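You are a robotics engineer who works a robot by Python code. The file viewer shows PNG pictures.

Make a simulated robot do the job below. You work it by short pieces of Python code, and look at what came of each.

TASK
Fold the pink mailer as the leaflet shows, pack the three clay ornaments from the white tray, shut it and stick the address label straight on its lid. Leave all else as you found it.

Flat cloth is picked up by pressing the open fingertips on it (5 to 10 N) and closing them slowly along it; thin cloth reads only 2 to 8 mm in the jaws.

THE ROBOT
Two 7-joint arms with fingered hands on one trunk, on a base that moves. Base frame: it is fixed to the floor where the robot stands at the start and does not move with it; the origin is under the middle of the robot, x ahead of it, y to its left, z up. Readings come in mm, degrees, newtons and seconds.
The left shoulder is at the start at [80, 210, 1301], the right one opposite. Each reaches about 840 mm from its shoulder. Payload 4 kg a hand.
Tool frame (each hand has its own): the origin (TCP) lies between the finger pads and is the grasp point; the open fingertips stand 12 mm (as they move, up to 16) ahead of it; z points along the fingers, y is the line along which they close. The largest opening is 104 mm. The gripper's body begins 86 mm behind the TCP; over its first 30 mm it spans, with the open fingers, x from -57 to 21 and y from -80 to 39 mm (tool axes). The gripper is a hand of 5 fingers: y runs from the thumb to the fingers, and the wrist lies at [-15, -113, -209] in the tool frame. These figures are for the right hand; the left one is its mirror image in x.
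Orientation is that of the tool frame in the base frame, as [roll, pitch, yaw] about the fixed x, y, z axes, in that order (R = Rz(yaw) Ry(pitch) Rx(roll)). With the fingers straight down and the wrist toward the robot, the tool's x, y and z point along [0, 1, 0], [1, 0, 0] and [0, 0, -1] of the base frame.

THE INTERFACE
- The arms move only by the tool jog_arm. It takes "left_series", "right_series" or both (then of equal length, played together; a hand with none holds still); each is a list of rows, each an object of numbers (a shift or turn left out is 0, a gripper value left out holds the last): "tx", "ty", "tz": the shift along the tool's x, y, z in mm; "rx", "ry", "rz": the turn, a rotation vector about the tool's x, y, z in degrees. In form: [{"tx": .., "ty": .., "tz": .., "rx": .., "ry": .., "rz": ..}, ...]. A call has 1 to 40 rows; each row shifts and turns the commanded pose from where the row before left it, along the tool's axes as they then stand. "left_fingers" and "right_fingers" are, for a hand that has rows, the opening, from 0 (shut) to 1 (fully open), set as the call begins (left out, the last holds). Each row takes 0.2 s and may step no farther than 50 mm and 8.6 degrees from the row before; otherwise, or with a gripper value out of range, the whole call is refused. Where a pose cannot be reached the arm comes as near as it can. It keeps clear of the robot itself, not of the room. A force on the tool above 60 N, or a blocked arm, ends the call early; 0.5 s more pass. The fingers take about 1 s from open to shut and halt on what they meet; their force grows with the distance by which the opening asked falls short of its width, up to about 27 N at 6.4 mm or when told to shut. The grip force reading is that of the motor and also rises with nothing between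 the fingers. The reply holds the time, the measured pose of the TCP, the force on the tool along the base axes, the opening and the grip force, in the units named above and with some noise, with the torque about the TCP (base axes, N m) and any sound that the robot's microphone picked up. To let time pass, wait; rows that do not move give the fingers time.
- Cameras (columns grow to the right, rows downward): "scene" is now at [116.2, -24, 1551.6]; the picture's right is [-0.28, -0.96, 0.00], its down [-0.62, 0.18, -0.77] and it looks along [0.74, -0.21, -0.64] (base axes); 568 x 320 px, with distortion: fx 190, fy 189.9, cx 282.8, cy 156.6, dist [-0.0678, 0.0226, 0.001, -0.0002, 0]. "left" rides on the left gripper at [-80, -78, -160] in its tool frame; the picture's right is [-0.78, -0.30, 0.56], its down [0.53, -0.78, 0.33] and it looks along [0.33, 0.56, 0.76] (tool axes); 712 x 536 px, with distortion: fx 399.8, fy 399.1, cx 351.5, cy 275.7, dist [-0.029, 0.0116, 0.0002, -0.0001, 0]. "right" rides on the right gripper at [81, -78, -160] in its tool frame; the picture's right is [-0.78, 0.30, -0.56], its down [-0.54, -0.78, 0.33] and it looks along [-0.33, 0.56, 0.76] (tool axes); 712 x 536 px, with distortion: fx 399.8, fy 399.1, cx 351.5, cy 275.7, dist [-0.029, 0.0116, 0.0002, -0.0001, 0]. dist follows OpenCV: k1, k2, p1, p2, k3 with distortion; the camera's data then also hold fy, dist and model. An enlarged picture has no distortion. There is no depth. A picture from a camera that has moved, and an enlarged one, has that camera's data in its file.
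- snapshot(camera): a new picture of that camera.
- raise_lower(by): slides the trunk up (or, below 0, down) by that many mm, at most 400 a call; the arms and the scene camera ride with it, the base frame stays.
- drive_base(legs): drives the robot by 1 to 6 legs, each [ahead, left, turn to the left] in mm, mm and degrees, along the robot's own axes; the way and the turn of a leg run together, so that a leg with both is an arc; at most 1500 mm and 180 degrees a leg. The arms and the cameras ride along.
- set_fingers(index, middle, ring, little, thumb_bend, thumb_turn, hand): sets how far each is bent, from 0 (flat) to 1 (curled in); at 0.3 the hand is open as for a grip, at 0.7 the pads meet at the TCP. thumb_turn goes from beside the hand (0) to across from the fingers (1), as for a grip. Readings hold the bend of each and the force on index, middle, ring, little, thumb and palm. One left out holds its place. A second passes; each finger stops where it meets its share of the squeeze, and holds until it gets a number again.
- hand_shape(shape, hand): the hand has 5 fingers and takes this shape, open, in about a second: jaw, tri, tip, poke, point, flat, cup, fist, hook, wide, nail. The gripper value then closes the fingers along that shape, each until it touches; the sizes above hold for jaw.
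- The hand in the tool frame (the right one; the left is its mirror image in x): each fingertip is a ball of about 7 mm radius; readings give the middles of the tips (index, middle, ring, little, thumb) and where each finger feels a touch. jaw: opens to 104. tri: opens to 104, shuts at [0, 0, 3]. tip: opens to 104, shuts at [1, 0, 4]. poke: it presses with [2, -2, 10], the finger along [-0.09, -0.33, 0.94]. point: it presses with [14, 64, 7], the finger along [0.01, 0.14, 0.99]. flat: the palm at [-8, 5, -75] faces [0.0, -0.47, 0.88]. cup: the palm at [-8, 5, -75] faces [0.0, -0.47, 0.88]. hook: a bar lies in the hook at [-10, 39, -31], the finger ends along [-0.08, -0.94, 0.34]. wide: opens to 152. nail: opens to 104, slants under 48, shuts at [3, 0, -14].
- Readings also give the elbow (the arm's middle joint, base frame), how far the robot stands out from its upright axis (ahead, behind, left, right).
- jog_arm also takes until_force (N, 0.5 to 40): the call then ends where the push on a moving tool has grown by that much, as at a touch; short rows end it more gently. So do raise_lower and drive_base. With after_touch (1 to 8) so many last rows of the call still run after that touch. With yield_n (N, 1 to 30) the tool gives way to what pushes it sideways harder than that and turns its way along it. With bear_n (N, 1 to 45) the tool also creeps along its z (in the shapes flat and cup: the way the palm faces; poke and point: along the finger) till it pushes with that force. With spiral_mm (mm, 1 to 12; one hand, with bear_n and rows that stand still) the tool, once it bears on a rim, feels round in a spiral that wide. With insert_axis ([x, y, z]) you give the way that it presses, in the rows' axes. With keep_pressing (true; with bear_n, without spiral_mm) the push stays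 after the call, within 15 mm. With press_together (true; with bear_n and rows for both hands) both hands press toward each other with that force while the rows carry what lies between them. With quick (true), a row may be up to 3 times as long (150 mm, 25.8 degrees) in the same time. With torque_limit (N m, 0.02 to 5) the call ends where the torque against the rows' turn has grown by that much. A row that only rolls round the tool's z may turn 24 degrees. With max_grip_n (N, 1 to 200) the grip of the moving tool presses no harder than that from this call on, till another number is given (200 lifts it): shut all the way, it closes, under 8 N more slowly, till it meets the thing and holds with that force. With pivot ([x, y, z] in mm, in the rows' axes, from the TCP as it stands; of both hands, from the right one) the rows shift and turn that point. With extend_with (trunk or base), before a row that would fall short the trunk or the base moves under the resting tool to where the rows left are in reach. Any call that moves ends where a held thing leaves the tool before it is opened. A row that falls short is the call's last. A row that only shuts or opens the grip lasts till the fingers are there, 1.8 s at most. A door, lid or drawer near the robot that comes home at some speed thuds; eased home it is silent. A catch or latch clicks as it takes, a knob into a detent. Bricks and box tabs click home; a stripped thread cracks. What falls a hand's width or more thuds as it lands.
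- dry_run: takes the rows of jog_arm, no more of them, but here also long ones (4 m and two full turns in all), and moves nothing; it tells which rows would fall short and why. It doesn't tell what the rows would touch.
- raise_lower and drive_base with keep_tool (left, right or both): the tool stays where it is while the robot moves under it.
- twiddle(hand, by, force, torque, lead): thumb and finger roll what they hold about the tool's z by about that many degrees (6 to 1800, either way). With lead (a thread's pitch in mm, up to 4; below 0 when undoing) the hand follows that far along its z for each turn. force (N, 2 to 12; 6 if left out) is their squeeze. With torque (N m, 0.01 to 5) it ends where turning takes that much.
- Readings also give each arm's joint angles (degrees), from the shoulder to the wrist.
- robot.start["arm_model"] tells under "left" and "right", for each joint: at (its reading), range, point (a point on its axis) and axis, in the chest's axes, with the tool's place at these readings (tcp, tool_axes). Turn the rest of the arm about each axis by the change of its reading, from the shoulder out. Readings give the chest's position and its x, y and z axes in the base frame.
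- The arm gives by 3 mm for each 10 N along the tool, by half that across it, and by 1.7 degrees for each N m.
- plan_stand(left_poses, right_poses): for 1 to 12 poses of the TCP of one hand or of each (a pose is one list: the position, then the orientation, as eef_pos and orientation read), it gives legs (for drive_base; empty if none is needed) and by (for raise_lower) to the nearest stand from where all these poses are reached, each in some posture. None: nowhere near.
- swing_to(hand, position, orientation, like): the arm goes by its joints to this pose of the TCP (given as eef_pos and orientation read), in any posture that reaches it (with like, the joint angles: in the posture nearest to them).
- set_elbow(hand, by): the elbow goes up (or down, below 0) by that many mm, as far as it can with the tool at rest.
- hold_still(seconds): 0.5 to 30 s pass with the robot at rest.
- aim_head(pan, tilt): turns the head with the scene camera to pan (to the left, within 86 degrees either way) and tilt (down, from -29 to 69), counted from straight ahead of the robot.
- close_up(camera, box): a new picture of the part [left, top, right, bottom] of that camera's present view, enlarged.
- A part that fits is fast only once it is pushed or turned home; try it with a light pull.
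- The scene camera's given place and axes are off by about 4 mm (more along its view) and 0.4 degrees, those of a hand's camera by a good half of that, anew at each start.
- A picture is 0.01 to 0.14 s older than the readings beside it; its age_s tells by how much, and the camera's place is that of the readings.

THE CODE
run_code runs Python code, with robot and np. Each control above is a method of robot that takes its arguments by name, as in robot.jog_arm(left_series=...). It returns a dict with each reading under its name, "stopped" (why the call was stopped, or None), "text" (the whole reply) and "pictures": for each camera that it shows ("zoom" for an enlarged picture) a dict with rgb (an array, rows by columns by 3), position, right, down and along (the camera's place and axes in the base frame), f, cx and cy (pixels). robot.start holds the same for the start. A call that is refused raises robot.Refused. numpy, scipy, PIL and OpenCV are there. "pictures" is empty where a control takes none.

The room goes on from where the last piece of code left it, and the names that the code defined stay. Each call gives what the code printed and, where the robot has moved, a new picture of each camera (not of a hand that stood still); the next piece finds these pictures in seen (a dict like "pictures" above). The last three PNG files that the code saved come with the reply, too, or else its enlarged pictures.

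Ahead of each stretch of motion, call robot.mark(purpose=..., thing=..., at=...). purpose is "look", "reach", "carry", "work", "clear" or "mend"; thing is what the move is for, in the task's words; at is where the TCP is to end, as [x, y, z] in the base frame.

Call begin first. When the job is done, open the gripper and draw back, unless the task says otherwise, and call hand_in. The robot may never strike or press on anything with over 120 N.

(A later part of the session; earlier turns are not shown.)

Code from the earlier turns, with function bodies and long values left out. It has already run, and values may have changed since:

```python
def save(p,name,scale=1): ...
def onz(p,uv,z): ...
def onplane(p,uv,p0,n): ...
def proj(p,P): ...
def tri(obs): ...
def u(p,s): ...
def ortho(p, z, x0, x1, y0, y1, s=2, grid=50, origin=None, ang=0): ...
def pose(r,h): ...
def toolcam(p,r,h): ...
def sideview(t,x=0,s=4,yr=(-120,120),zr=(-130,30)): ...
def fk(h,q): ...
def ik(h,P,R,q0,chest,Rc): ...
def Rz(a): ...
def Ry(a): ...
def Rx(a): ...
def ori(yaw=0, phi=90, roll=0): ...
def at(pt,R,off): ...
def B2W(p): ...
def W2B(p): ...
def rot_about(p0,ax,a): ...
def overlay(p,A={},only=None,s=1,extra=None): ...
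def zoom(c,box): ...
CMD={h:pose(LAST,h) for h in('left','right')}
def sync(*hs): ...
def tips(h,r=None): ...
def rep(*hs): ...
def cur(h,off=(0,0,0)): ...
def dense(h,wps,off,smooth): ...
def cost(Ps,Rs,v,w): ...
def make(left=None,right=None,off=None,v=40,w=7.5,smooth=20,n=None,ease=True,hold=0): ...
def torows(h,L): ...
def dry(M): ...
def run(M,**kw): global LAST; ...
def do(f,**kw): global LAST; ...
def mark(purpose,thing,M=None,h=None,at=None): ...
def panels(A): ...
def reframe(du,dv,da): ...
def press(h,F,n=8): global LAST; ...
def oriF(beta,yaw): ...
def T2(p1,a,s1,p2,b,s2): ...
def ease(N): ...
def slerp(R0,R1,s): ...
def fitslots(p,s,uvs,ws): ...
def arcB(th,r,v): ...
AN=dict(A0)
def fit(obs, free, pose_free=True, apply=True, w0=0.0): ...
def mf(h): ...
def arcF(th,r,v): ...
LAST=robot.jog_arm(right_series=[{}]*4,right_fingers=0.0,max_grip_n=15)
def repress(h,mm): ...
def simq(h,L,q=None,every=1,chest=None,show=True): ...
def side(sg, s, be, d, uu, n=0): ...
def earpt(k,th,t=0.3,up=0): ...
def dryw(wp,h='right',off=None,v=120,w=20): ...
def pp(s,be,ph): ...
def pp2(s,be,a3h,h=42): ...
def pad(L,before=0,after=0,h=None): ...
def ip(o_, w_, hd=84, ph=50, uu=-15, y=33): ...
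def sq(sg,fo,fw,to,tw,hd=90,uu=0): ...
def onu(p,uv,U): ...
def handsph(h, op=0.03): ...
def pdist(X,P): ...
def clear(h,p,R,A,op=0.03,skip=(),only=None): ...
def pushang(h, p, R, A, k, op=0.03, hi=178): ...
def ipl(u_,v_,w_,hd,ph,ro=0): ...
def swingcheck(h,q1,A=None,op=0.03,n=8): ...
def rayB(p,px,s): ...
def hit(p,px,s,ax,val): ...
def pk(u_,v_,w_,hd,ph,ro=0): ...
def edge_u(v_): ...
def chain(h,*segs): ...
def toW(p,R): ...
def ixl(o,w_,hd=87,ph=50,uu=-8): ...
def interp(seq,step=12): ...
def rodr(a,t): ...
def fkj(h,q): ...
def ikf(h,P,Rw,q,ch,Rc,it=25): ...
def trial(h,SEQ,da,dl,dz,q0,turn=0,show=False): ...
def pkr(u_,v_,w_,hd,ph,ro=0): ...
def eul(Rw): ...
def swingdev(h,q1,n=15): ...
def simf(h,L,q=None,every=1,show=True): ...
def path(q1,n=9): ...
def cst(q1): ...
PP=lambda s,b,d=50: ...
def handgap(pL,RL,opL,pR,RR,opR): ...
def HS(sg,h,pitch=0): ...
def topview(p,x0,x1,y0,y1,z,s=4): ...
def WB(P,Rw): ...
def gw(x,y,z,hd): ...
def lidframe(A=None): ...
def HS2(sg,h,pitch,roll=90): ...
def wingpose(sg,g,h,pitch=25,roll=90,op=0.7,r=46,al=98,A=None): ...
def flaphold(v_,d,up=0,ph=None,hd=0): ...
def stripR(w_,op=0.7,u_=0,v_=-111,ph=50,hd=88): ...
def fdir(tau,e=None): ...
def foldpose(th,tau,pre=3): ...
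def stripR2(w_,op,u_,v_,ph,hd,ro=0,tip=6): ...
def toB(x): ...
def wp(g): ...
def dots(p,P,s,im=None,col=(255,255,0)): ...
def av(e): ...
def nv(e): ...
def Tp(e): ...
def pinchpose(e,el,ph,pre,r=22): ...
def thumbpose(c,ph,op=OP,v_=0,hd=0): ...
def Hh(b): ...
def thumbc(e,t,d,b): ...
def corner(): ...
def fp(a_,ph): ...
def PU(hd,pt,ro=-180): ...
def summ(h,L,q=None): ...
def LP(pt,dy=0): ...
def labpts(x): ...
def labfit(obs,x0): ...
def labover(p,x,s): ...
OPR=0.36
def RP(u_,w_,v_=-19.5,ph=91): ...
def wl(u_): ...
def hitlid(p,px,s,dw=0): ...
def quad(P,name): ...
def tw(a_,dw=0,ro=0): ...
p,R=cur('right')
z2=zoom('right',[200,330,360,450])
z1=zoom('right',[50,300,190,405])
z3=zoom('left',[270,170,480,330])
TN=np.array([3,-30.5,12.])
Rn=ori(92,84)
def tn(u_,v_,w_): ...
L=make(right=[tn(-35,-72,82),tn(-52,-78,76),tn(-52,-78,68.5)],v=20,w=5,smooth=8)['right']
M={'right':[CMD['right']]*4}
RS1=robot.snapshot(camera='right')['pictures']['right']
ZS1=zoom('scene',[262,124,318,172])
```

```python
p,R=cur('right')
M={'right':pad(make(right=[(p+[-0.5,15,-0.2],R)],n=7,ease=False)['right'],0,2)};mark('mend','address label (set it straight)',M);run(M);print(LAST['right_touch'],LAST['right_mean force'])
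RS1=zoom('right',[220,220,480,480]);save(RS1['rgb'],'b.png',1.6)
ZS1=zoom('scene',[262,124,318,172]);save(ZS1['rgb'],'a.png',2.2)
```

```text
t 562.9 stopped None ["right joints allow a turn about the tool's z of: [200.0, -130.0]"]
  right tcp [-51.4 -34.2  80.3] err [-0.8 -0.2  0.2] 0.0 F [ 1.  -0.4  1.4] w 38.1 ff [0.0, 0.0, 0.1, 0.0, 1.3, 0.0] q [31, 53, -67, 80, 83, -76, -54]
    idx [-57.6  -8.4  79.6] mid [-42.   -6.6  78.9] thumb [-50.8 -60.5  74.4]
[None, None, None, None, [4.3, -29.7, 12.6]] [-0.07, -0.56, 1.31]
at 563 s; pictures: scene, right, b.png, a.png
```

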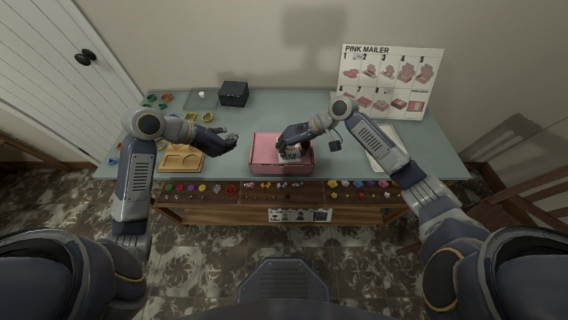

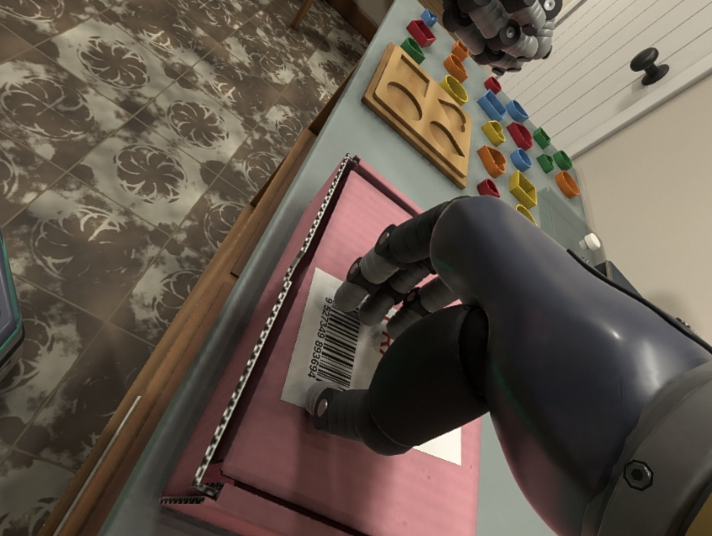

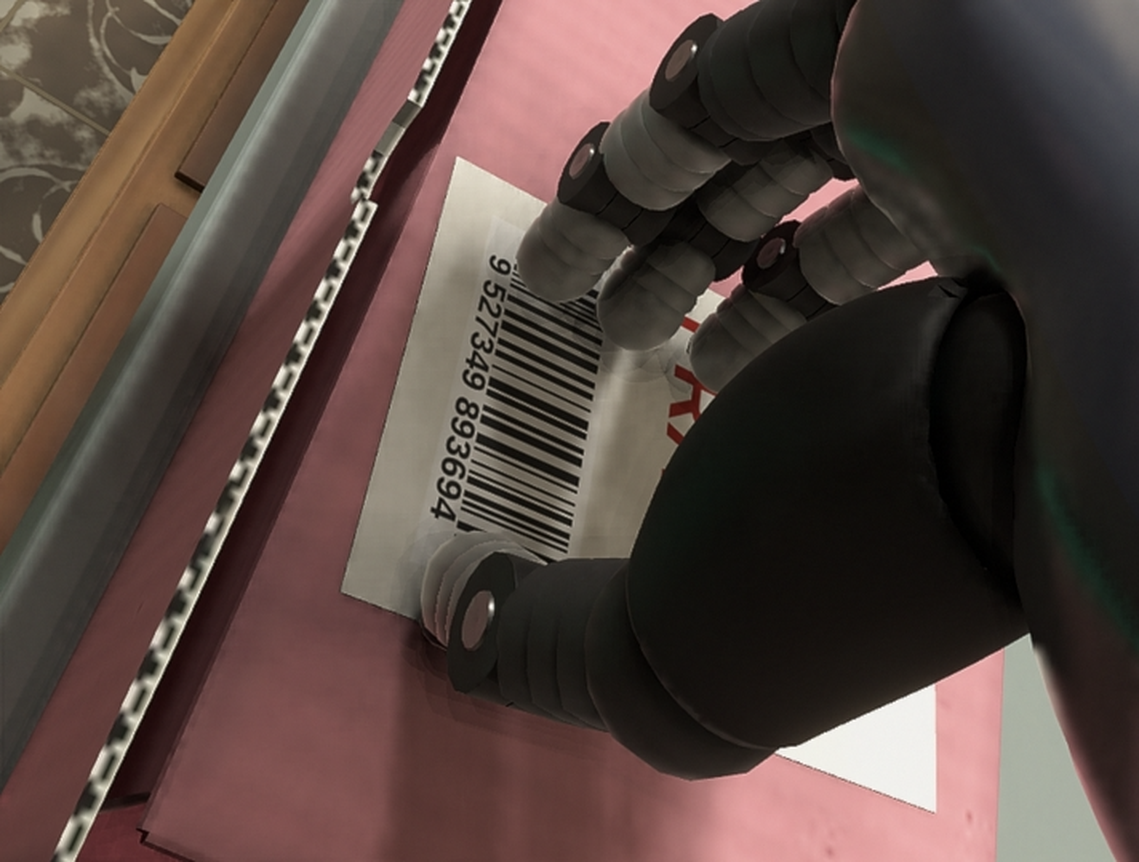

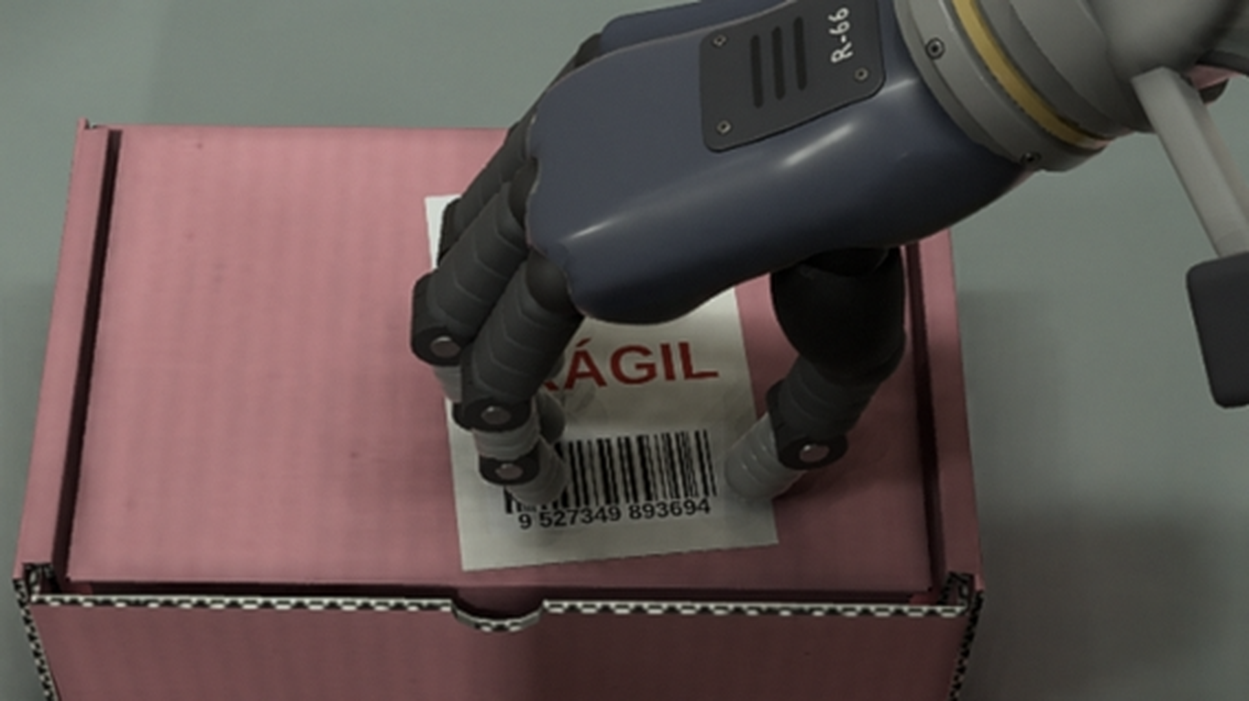

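```python
OP2=0.9;FT2=np.array([-2.5,53.8,3.5])
def fr(u_,v_,w_,hd=94,ph=62,ro=0):
    R_=ori(hd,ph,ro);return (np.array([u_,v_,w_])-R_@FT2,R_)
p,R=cur('right')
L0=make(right=[(p+[0,-2,9],R)],n=1,ease=False)['right']
run({'right':L0})
W=[(np.array([-48,-84,92.]),ori(93,77)),fr(-42,-46,88),fr(-42,-46,77)]
L=make(right=W,v=16,w=5,smooth=8)['right'];print(summ('right',L)[1])
def clr(h,p_,R_,op,only):  # box now sits at (-7.3,1.2), turned 1.73 deg
    Q=Rz(-1.73);return clear(h,Q@(p_-[-7.3,1.2,0]),Q@R_,AN,op,only=only)
print([min(v[0] for v in clr('right',*toB(x),OP2,['lid','sr','s1r','f']).values()) for x in L])
M={'right':pad(L,0,1)};mark('mend','address label (set it straight)',M);run(M,right_fingers=OP2)
```

```text
t 563.6 stopped None ["right joints allow a turn about the tool's z of: [130.0, -130.0]"]
  right tcp [-50.1 -35.8  89.9] err [0.5 0.2 0.8] 0.0 F [-0.  -0.1  0.4] w 38.0 ff [0.0, 0.0, 0.0, 0.1, 0.0, 0.0] q [31, 54, -66, 80, 83, -76, -54]
    idx [-56.3 -10.   89.2] mid [-40.7  -8.2  88.5] thumb [-49.5 -62.1  84. ]
n 8 q [40, 44, -58, 64, 101, -83, -86] j6 -82..-76 step 5 marg 32 e 0.2 elbow [-302. -368.  166.] minw 166
[3.0, -0.5, 7.9, 17.0, 19.1, 16.0, 8.1, 2.1]
t 565.7 stopped None ["right joints allow a turn about the tool's z of: [230.0, -100.0]"]
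  right tcp [-41.9 -93.9  54.8] err [-0.8  1.3 -0. ] 0.2 F [ 0.1  0.8 -0.7] w 93.7 ff [0.0, 0.0, 0.0, 0.1, 0.1, 0.0] q [41, 43, -58, 66, 100, -83, -86]
    idx [-50.7 -45.5  76.8] mid [-33.9 -45.1  75.8] thumb [ -38.1 -140.5   26.8]
at 566 s; pictures: scene, right
```

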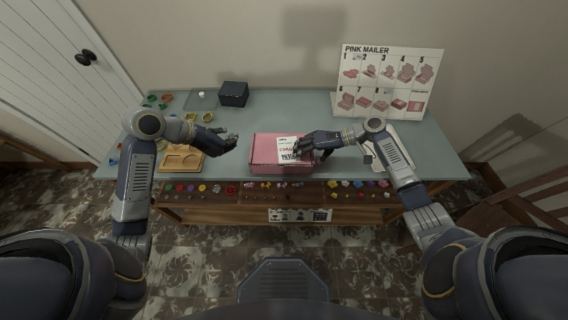

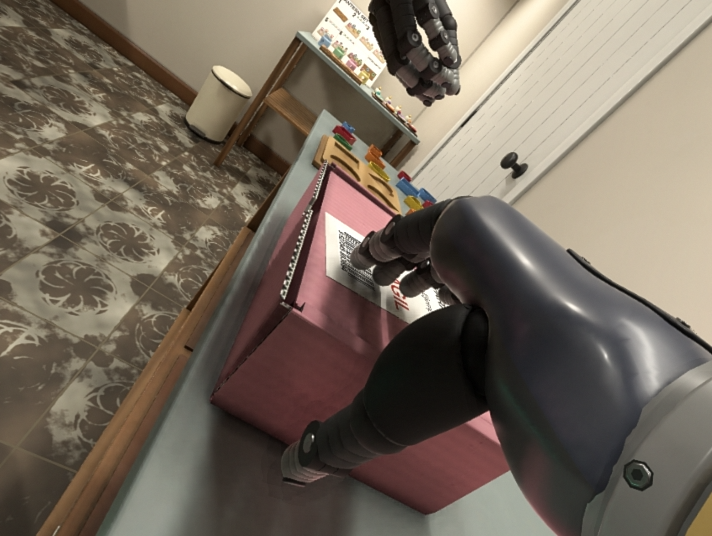

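```python
ps=fr(-42,-46,72.8,94,62,-5)
M={'right':pad(make(right=[ps],n=3,ease=False)['right'],0,2)};mark('mend','address label (set it straight)',M);run(M);print(LAST['right_touch'],LAST['right_mean force'])
def rig(s_,p_,R_):
    c0=np.array([-12.8,-21.5,0]);c1=np.array([-7.9,-18.3,0]);Q=Rz(-6.45*s_);return (c0+s_*(c1-c0)+Q@(p_-c0),Q@R_)
if 1.2<LAST['right_mean force'][2]<7:
    M={'right':pad(make(right=[rig(1,*ps)],n=7,ease=False)['right'],0,3)};mark('mend','address label (set it straight)',M);run(M);print(LAST['right_touch'],LAST['right_mean force'])
ZS1=zoom('scene',[262,124,318,172]);save(ZS1['rgb'],'a.png',2.2)
```

```text
t 566.8 stopped None ["right joints allow a turn about the tool's z of: [230.0, -100.0]"]
  right tcp [-39.5 -95.2  50.1] err [-0.3 -0.2 -0.4] 0.1 F [-0.4  0.5  0.8] w 93.7 ff [0.4, 0.1, 0.0, 0.1, 0.0, 0.1] q [43, 41, -58, 68, 98, -81, -89]
    idx [-50.1 -46.9  71.5] mid [-33.2 -46.5  71.9] thumb [ -33.3 -141.7   22.3]
[[6.0, 51.1, 10.1], None, None, None, None] [0.07, 0.27, 0.31]
at 567 s; pictures: scene, right, a.png
```

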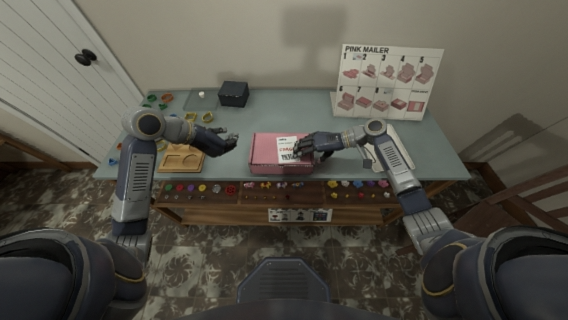

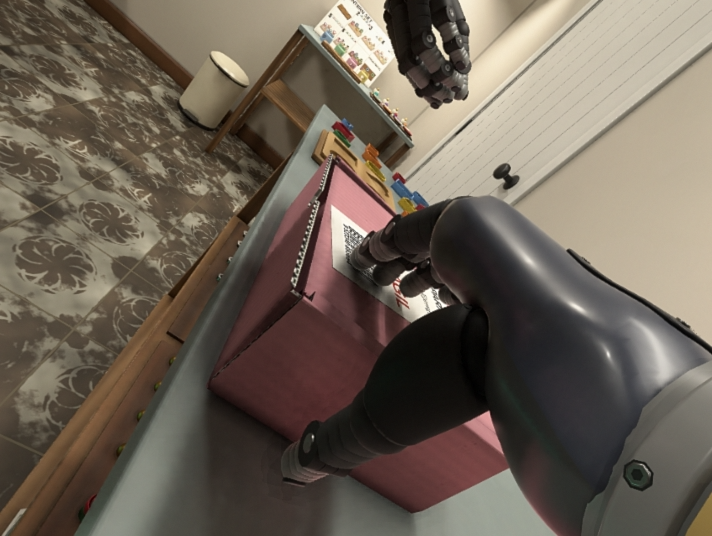

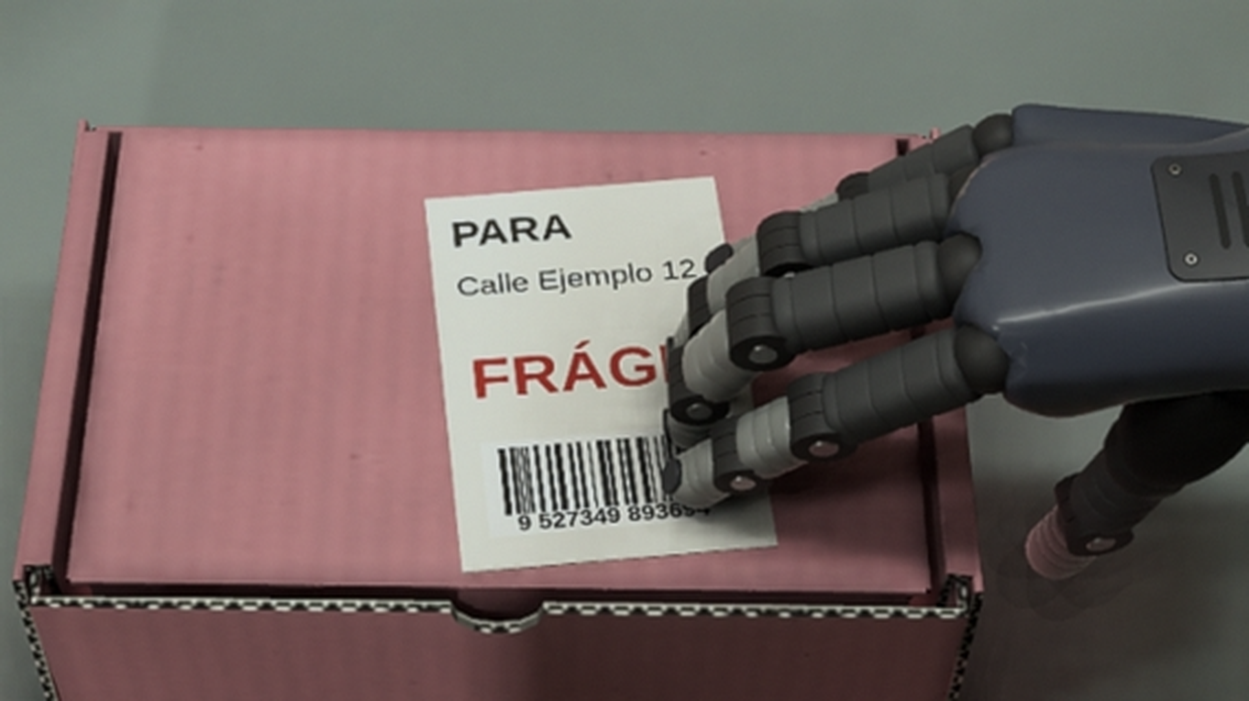

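```python
ps=fr(-42,-46,71.2,94,62,-4)
L=chain('right',([ps],dict(n=2,ease=False)),([ps,rig(1,*ps)],dict(n=7,ease=False,smooth=0))) if False else pad(make(right=[ps],n=2,ease=False)['right'],0,1)
keep=CMD['right'];CMD['right']=L[-1];L2=make(right=[rig(1,*ps)],n=7,ease=False)['right'];CMD['right']=keep
M={'right':pad(L+L2,0,3)};mark('mend','address label (set it straight)',M);run(M);print(LAST['right_touch'],LAST['right_mean force'],LAST['right_ft_torque'])
ZS1=zoom('scene',[262,124,318,172]);save(ZS1['rgb'],'a.png',2.2)
```

```text
t 569.5 stopped None ["right joints allow a turn about the tool's z of: [220.0, -110.0]"]
  right tcp [-41.8 -88.6  50.2] err [ 0.9 -0.2  1.3] 0.6 F [-0.7 -0.3  1.8] w 93.9 ff [1.0, 0.2, 0.1, 0.1, 0.0, 0.0] q [46, 37, -60, 74, 95, -76, -84]
    idx [-46.8 -39.6  72.2] mid [-31.1 -39.   73.6] thumb [ -41.2 -135.1   21.9]
[[6.4, 50.6, 8.9], None, None, None, None] [-0.46, -0.53, 1.38] [0.1, 0.01, 0.01]
at 570 s; pictures: scene, right, a.png
```

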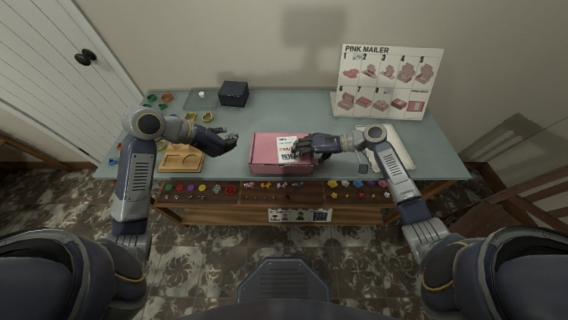

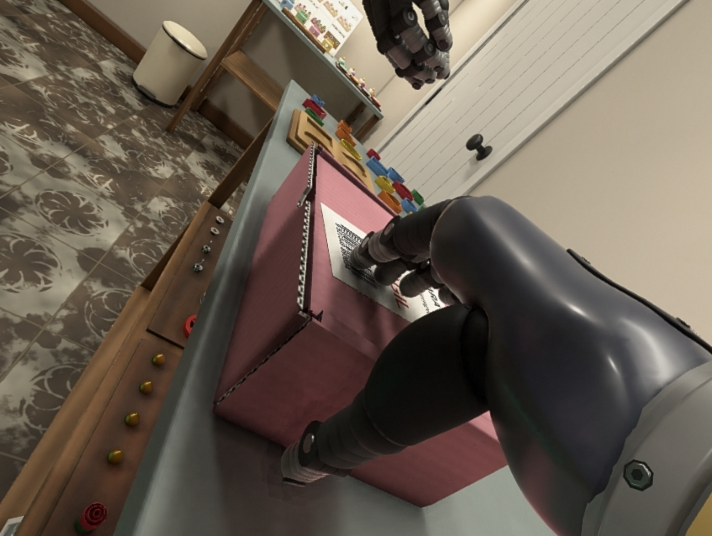

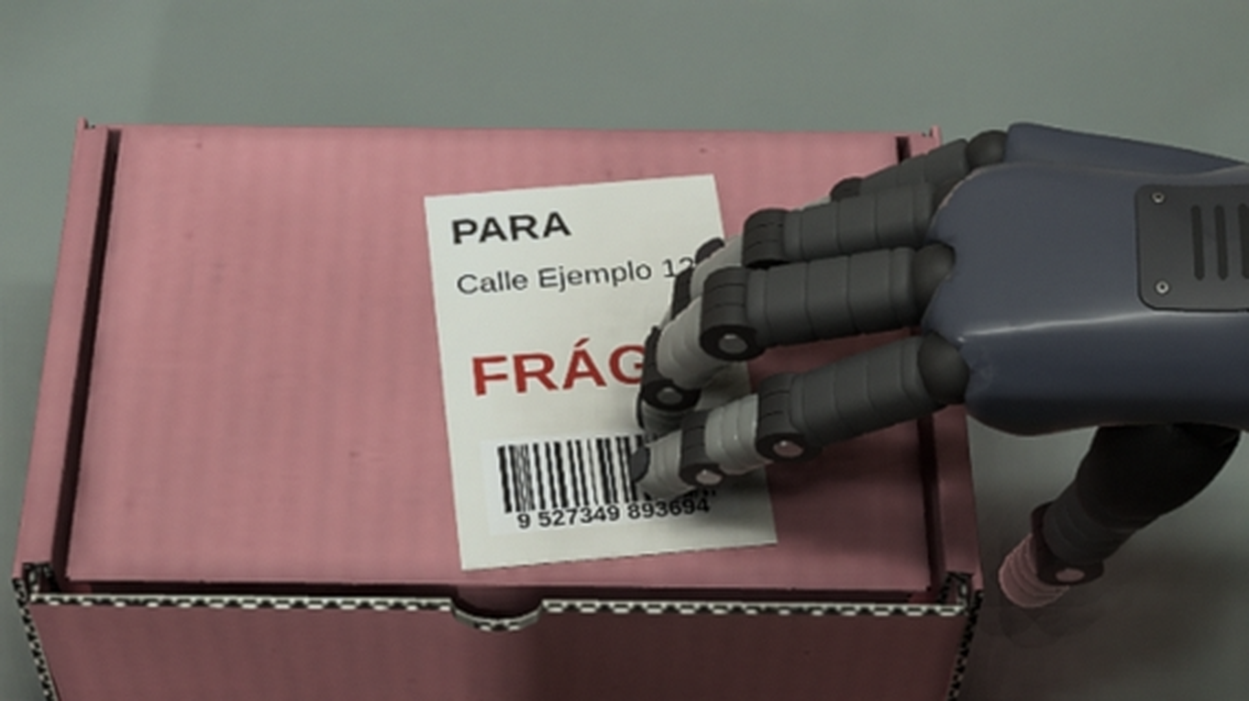

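```python
a_=fr(-43,-76,70.6,91.7,62,-3);b_=fr(-43.4,-59.5,70.6,91.7,62,-3);p,R=cur('right')
L=chain('right',([(p+[0,-3,6],R),(a_[0]+[0,0,7],a_[1])],dict(v=12,w=5,smooth=3,ease=False)),([a_],dict(n=3,ease=False)))
M={'right':pad(L,0,2)};mark('mend','address label (set it straight)',M);run(M);print(LAST['right_touch'],LAST['right_mean force'])
if 0.6<LAST['right_mean force'][2]<4:
    M={'right':pad(make(right=[b_],n=9,ease=False)['right'],0,3)};mark('mend','address label (set it straight)',M);run(M);print(LAST['right_touch'],LAST['right_mean force'])
ZS1=zoom('scene',[262,124,318,172]);save(ZS1['rgb'],'a.png',2.2)
RS1=zoom('right',[280,190,460,350]);save(RS1['rgb'],'b.png',1.6)
```

```text
t 571.4 stopped None ["right joints allow a turn about the tool's z of: [230.0, -100.0]"]
  right tcp [ -43.8 -125.3   48.4] err [-0.9 -0.2  0.1] 0.5 F [ 0.8 -0.1  0.9] w 94.0 ff [0.7, 0.4, 0.0, 0.0, 0.0, 0.0] q [47, 40, -58, 68, 98, -84, -89]
    idx [-51.7 -76.8  70.4] mid [-36.  -75.1  71.4] thumb [ -40.6 -171.8   20.2]
[[6.4, 51.4, 9.3], [-10.3, 51.3, 8.3], None, None, None] [0.01, 0.11, 1.41]
t 574.1 stopped None ["right joints allow a turn about the tool's z of: [230.0, -100.0]"]
  right tcp [ -43.4 -108.7   50.1] err [-0.2 -0.1  1.8] 0.5 F [ 0.1 -0.1  0.8] w 94.8 ff [0.7, 2.1, 0.1, 0.0, 0.0, 0.0] q [45, 40, -58, 68, 98, -82, -88]
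    idx [-51.3 -60.2  72.1] mid [-35.7 -58.5  73.1] thumb [ -40.2 -155.2   21.9]
[[6.5, 50.7, 8.4], [-8.4, 56.1, 10.7], None, None, None] [0.13, -1.13, 1.33]
at 574 s; pictures: scene, right, a.png, b.png
```

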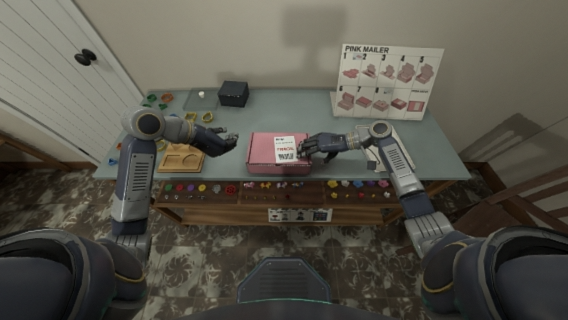

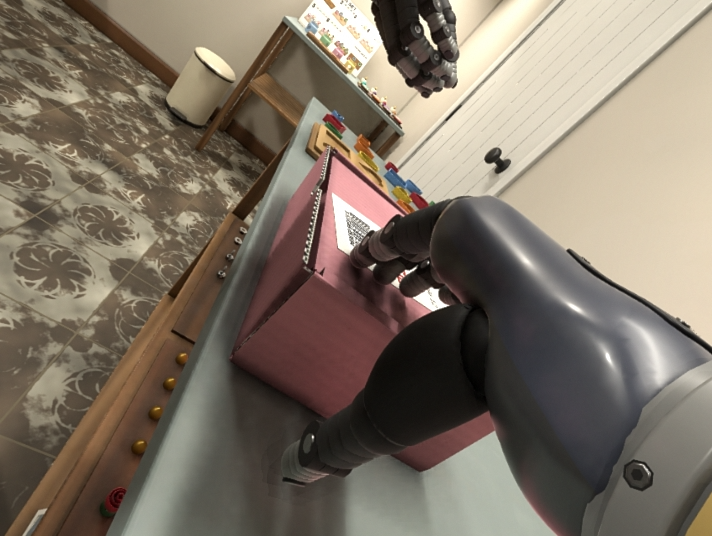

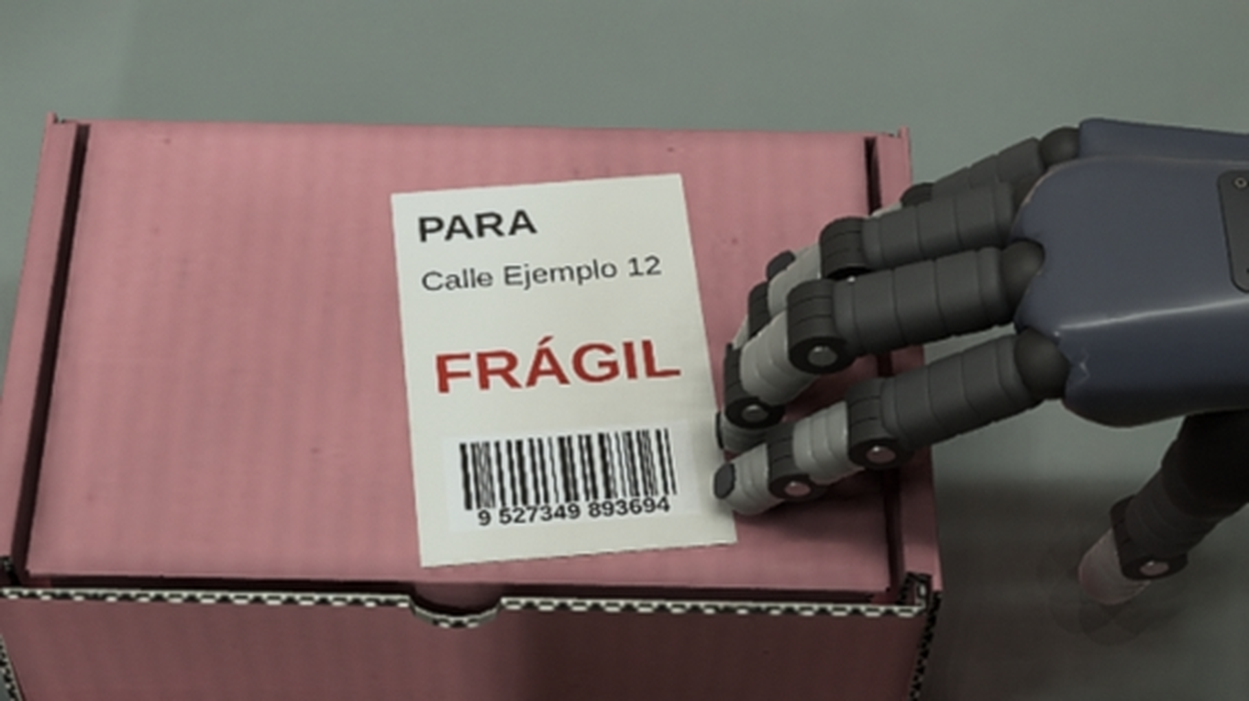

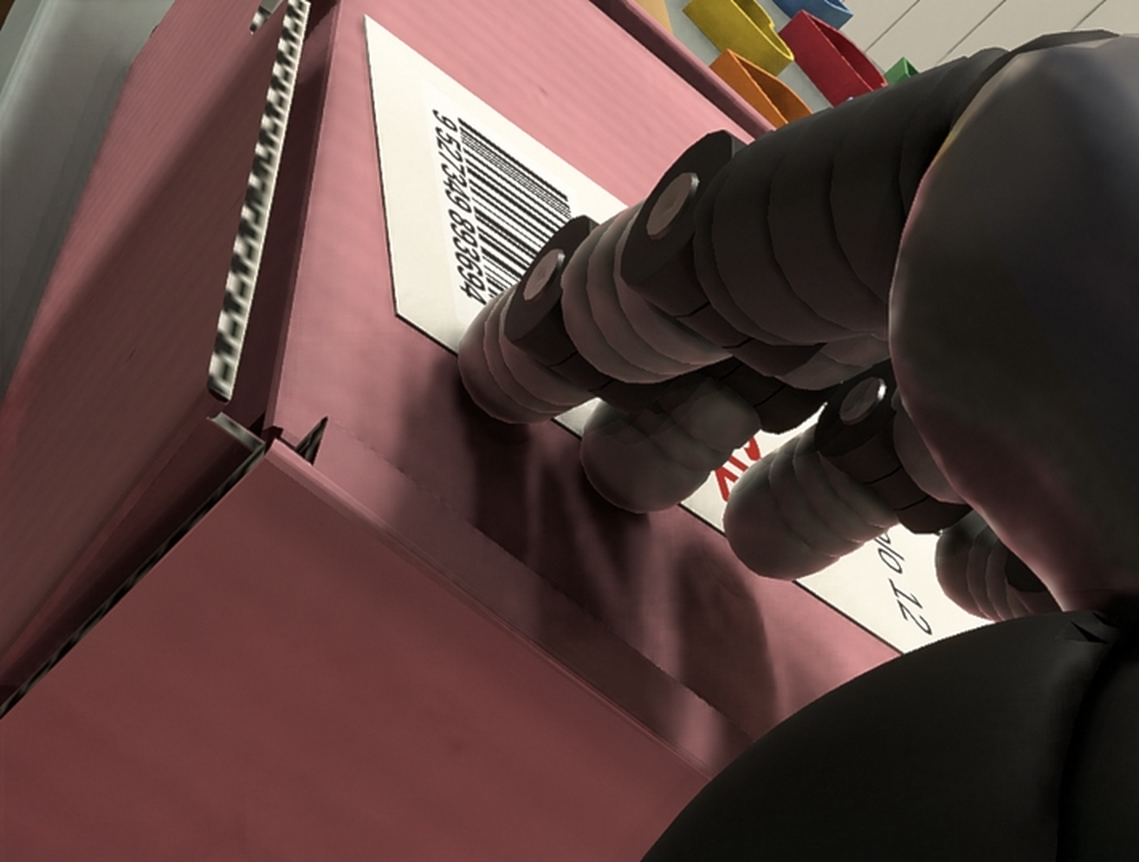

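```python
Pl=np.array([hitlid(ZS1,c,2.2) for c in [(26,574),(888,591),(864,137),(90,126)]]);quad(Pl,'lid')
Pb=np.array([hitlid(ZS1,c,2.2,.6) for c in [(421,567),(737,542),(681,173),(391,194)]]);quad(Pb,'label')
pL,RL=cur('left');C,r=handsph('left',0.08);X=C@RL.T
o=np.argsort(X[:,1]-r)[:8];print([(int(i),X[i].round(),r[i]) for i in o]);print('lowest',(X[:,2]-r).min(),int((X[:,2]-r).argmin()),'cam',X[-1].round(),'wrist',X[-2].round())
```

```text
lid [[-79.6, 111.7, 66.7], [-75.2, -93.2, 66.8], [63.6, -90.6, 72.1], [58.4, 114.3, 71.9]] c [-8.2 10.6 69.4] ang 1.09 1.35 [np.float64(205.0), np.float64(139.0), np.float64(205.0), np.float64(138.2)]
label [[-73.9, 17.8, 67.5], [-63.6, -57.4, 67.9], [48.8, -42.4, 72.2], [38.5, 32.9, 71.8]] c [-12.5 -12.3  69.8] ang 7.62 7.8 [np.float64(75.9), np.float64(113.5), np.float64(76.0), np.float64(113.5)]
[(26, array([-30., -42.,  15.]), np.float64(7.5)), (28, array([-52., -40.,  18.]), np.float64(8.5)), (27, array([-41., -41.,  17.]), np.float64(7.5)), (25, array([-23., -40.,  18.]), np.float64(6.5)), (24, array([-17., -38.,  20.]), np.float64(6.5)), (29, array([-62., -34.,  24.]), np.float64(8.5)), (18, array([-20., -32.,   3.]), np.float64(7.5)), (20, array([-47., -30.,   6.]), np.float64(8.5))]
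lowest -25.832812877529765 2 cam [-112.  154.   77.] wrist [-125.  105.  173.]
at 574 s; pictures: none, as the robot has not moved
```

```python
BO=np.array([-7.0,10.6,0]);BA=1.2
def clr(h,p_,R_,op,only):
    Q=Rz(-BA);return clear(h,Q@(p_-BO),Q@R_,AN,op,only=only)
for hd,pt,ro in ((-15,30,95),(-20,25,100),(-25,30,110),(-30,20,100)):
    R_=PU(hd,pt,ro);X=C@R_.T;o=np.argsort(X[:,1]-r)[:4];i=o[0]
    pe=np.array([-40,123.3+r[i]+1.0,48])-X[i]
    L=make(left=[(pe+[0,25,45],R_),(pe+[0,10,0],R_),(pe,R_)],v=20,w=7,smooth=10)['left']
    print(hd,pt,ro,pe.round(),[(int(k),(X[k]+pe).round().tolist(),round(X[k,1]+pe[1]-r[k]-123.3,1)) for k in o],'low',round((X[:,2]+pe[2]-r).min()),'cam',(X[-1]+pe).round(),summ('left',L)[1])
```

```text
-15 30 95 [-15. 165.  -7.] [(28, [-40.0, 133.0, 48.0], np.float64(1.0)), (20, [-42.0, 134.0, 31.0], np.float64(2.3)), (27, [-30.0, 135.0, 43.0], np.float64(3.7)), (12, [-46.0, 137.0, 15.0], np.float64(4.8))] low -21 cam [-172.  295.   15.] n 11 q [55, 17, -47, 78, 74, -72, -155] j6 -94..-71 step 4 marg 16 e 0.1 elbow [-443.  256.  100.] minw 100
-20 25 100 [ -5. 164.  -2.] [(28, [-40.0, 133.0, 48.0], np.float64(1.0)), (27, [-29.0, 133.0, 44.0], np.float64(2.6)), (20, [-40.0, 135.0, 31.0], np.float64(3.2)), (26, [-18.0, 134.0, 40.0], np.float64(3.2))] low -17 cam [-147.  312.   11.] n 11 q [53, 21, -47, 74, 79, -74, -165] j6 -94..-73 step 5 marg 6 e 0.1 elbow [-428.  272.  106.] minw 106
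-25 30 110 [-22. 166.  11.] [(26, [-40.0, 132.0, 48.0], np.float64(1.0)), (28, [-61.0, 133.0, 56.0], np.float64(1.0)), (27, [-51.0, 132.0, 52.0], np.float64(1.5)), (25, [-34.0, 135.0, 48.0], np.float64(4.9))] low -6 cam [-137.  331.   54.] n 11 q [53, 26, -50, 78, 73, -82, -163] j6 -94..-81 step 4 marg 8 e 0.1 elbow [-415.  293.  116.] minw 115
-30 20 100 [-18. 157.   6.] [(26, [-40.0, 132.0, 48.0], np.float64(1.0)), (18, [-34.0, 133.0, 30.0], np.float64(1.8)), (27, [-51.0, 133.0, 51.0], np.float64(2.4)), (28, [-62.0, 135.0, 54.0], np.float64(2.8))] low -21 cam [-133.  328.    3.] n 11 q [66, 15, -51, 72, 76, -87, -169] j6 -94..-77 step 36 marg 2 e 77.9 elbow [-458.  342.  135.] minw 111
at 574 s; pictures: none, as the robot has not moved
```

```python
X=C@RL.T;i=int((X[:,2]-r).argmin())
def lh(w_): return (np.array([-30,88,w_+r[i]])-X[i],RL)
LL=chain('left',([lh(90),lh(72)],dict(v=22,w=5,smooth=12)),([lh(61)],dict(n=4,ease=False)))
FN=np.array([-2.5,55.5,11.5])
def fn(u_,v_,w_,hd=94,ph=80,ro=-4):
    R_=ori(hd,ph,ro);return (np.array([u_,v_,w_])-R_@FN,R_)
p,R=cur('right')
LR=chain('right',([(p+[0,-4,8],R),fn(-44,-62,73)],dict(n=len(LL)-4,smooth=4)),([fn(-44,-62,63)],dict(n=4,ease=False)))
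print(summ('left',LL)[1],summ('right',LR)[1],handgap(*lh(61),0.08,*fn(-44,-40,63),OP2),clr('right',*fn(-44,-45,63),OP2,['sr','s1r','f']),clr('left',*lh(66),0.08,['sl','s1l','f']))
M={'left':pad(LL,0,3),'right':pad(LR,0,3)};mark('mend','address label (set it straight)',M,'right');run(M)
for h in ('left','right'): print(LAST[h+'_touch'],LAST[h+'_mean force'])
ZS1=zoom('scene',[250,120,318,174]);save(ZS1['rgb'],'a.png',2.2)
RS1=zoom('right',[260,200,440,360]);save(RS1['rgb'],'b.png',1.6)
```

```text
n 11 q [45, 30, -60, 100, 50, -77, -149] j6 -94..-77 step 2 marg 20 e 0.3 elbow [-387.  302.  126.] minw 126 n 11 q [43, 48, -64, 77, 86, -82, -73] j6 -82..-81 step 2 marg 32 e 0.1 elbow [-297. -388.  184.] minw 157 (78, (26, 10)) {'f': (23.1, 0), 'sr': (44.3, 32), 's1r': (40.4, 0), 'table': (44.6, 32)} {'f': (13.0, 6), 'sl': (18.9, 6), 's1l': (13.8, 5), 'table': (66.0, 2)}
t 577.4 stopped None ["left joints allow a turn about the tool's z of: [170.0, -240.0]", "right joints allow a turn about the tool's z of: [150.0, -120.0]"]
  left tcp [-12.4  92.2  87.6] err [ 0.5 -1.9  0.8] 0.2 F [ 0.8 -1.1  1.9] w 6.8 ff [2.0, 0.0, 0.0, 0.0, 0.0, 0.0] q [45, 29, -60, 100, 49, -78, -149]
    idx [-14.2  90.4  74.9] mid [-14.8  77.2  85.4] thumb [-4.  97.6 94.7]
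  right tcp [ -43.6 -118.5   65.7] err [-1.   0.2  1.2] 0.8 F [-0.8 -0.7  3.9] w 94.1 ff [0.1, 4.0, 0.2, 0.0, 0.0, 0.0] q [44, 48, -64, 79, 86, -81, -73]
    idx [-52.9 -65.8  71.7] mid [-37.4 -63.5  72.7] thumb [ -38.7 -171.2   53. ]
[[-12.4, 25.8, -5.8], None, None, None, None] [-0.15, 0.02, 1.29]
[None, [-7.8, 56.8, 11.1], None, None, None] [0.27, -0.96, 3.94]
at 577 s; pictures: scene, right, left, a.png, b.png
```

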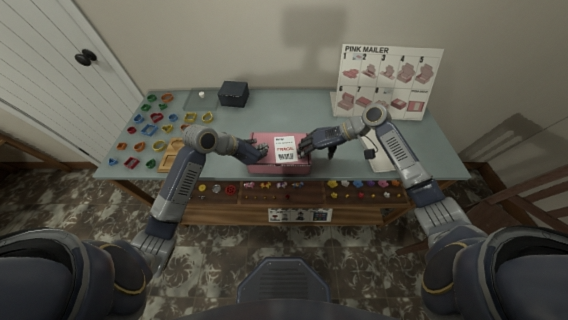

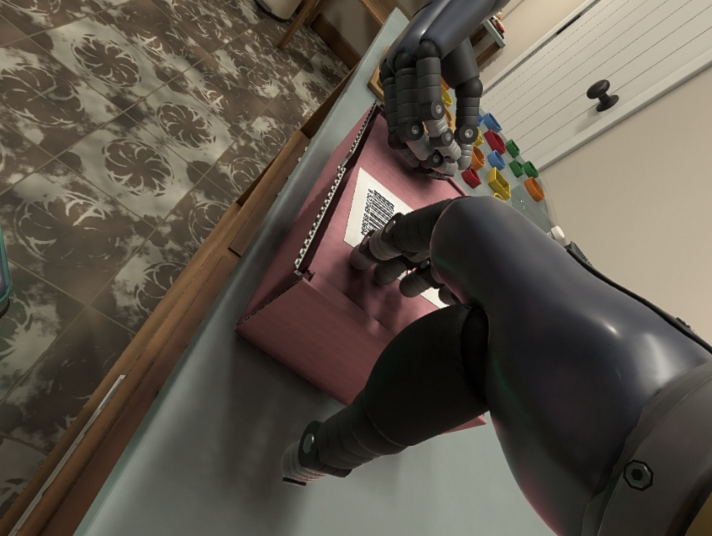

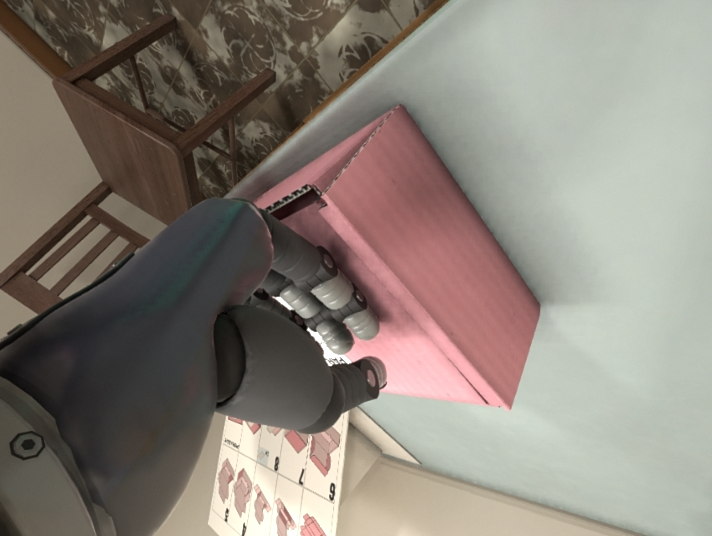

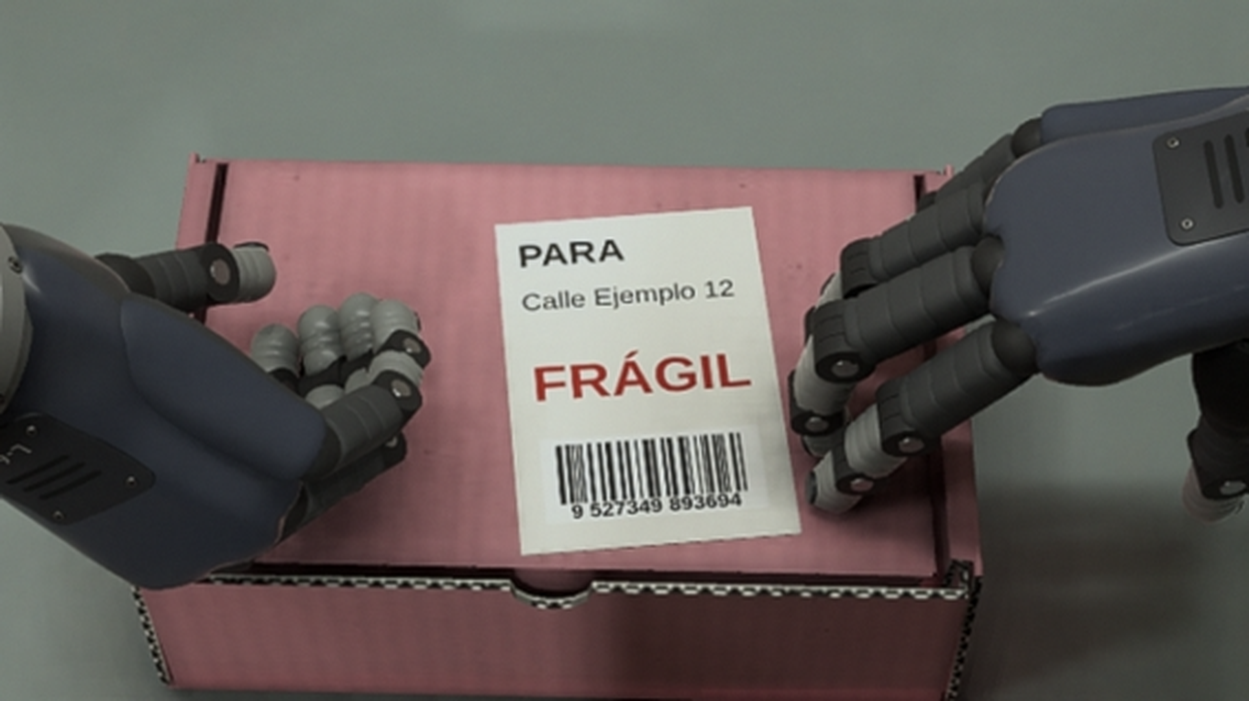

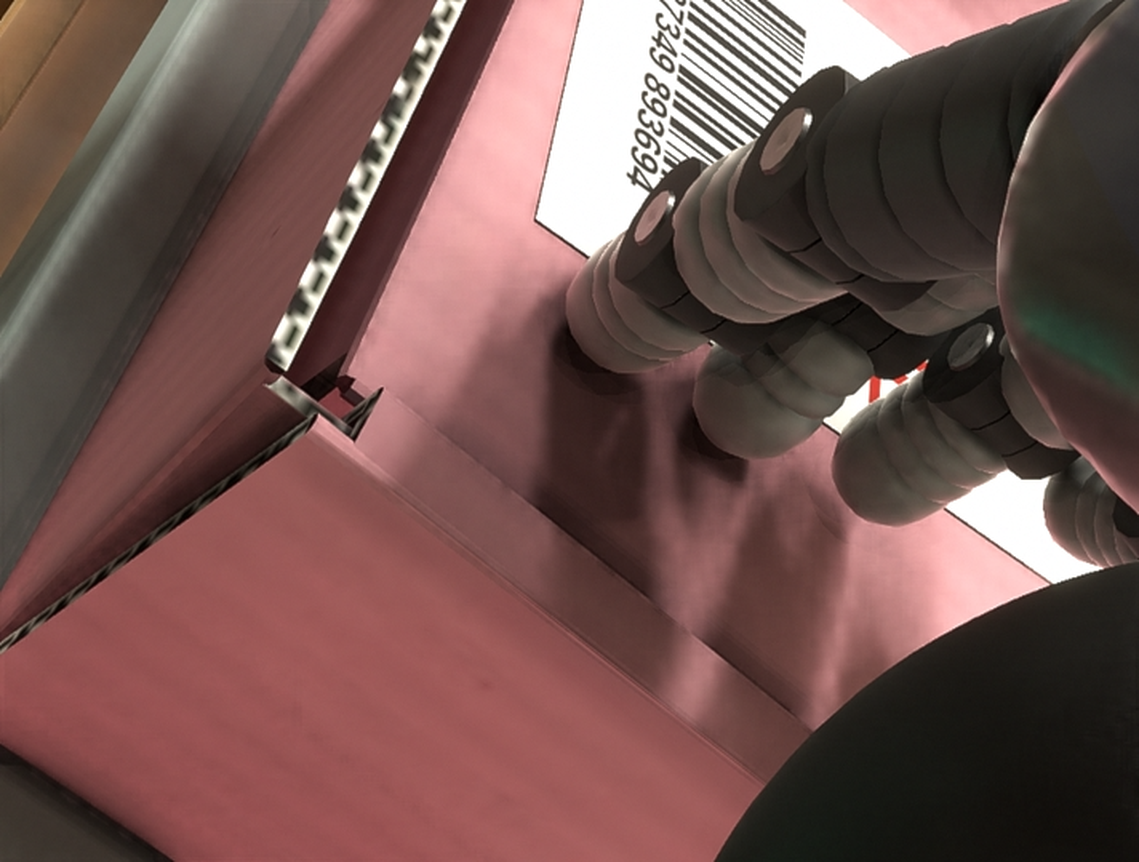

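```python
pl_,Rl_=cur('left')
LL=make(left=[(pl_+[0,0,-6.5],Rl_)],n=3,ease=False)['left']
LR=chain('right',([fn(-44,-62,62.3,94,80,-6)],dict(n=3,ease=False)),([fn(-44.3,-47,62.3,94,80,-6)],dict(n=9,ease=False)))
M={'left':pad(LL,0,len(LR)-3+3),'right':pad(LR,0,3)};mark('mend','address label (set it straight)',M,'right');run(M)
for h in ('left','right'): print(LAST[h+'_touch'],LAST[h+'_mean force'])
ZS1=zoom('scene',[250,120,318,174]);save(ZS1['rgb'],'a.png',2.2)
RS1=zoom('right',[260,200,440,360]);save(RS1['rgb'],'b.png',1.6)
```

```text
t 580.9 stopped None ["left joints allow a turn about the tool's z of: [170.0, -240.0]", "right joints allow a turn about the tool's z of: [160.0, -120.0]"]
  left tcp [-12.4  92.2  86.2] err [ 0.5 -1.9  5.9] 0.1 F [ 0.7  0.7 15. ] w 7.2 ff [15.0, 0.0, 0.0, 0.0, 0.0, 0.0] q [45, 29, -60, 100, 49, -77, -149]
    idx [-14.1  90.4  73.5] mid [-14.8  77.2  83.9] thumb [-4.  97.6 93.3]
  right tcp [ -43.  -107.    66.7] err [-0.  -3.3  3. ] 1.0 F [-1.9 -7.2  3.9] w 92.5 ff [0.1, 8.8, 0.0, 0.0, 0.0, 0.1] q [44, 47, -65, 80, 86, -78, -73]
    idx [-52.4 -54.2  72.5] mid [-35.5 -55.5  72.7] thumb [ -37.8 -159.7   54. ]
[[-10.9, 24.7, -7.6], None, None, None, None] [0.39, 1.34, 14.86]
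[None, [-7.2, 52.0, 11.3], None, None, None] [-0.14, -6.5, 5.09]
at 581 s; pictures: scene, right, a.png, b.png
```

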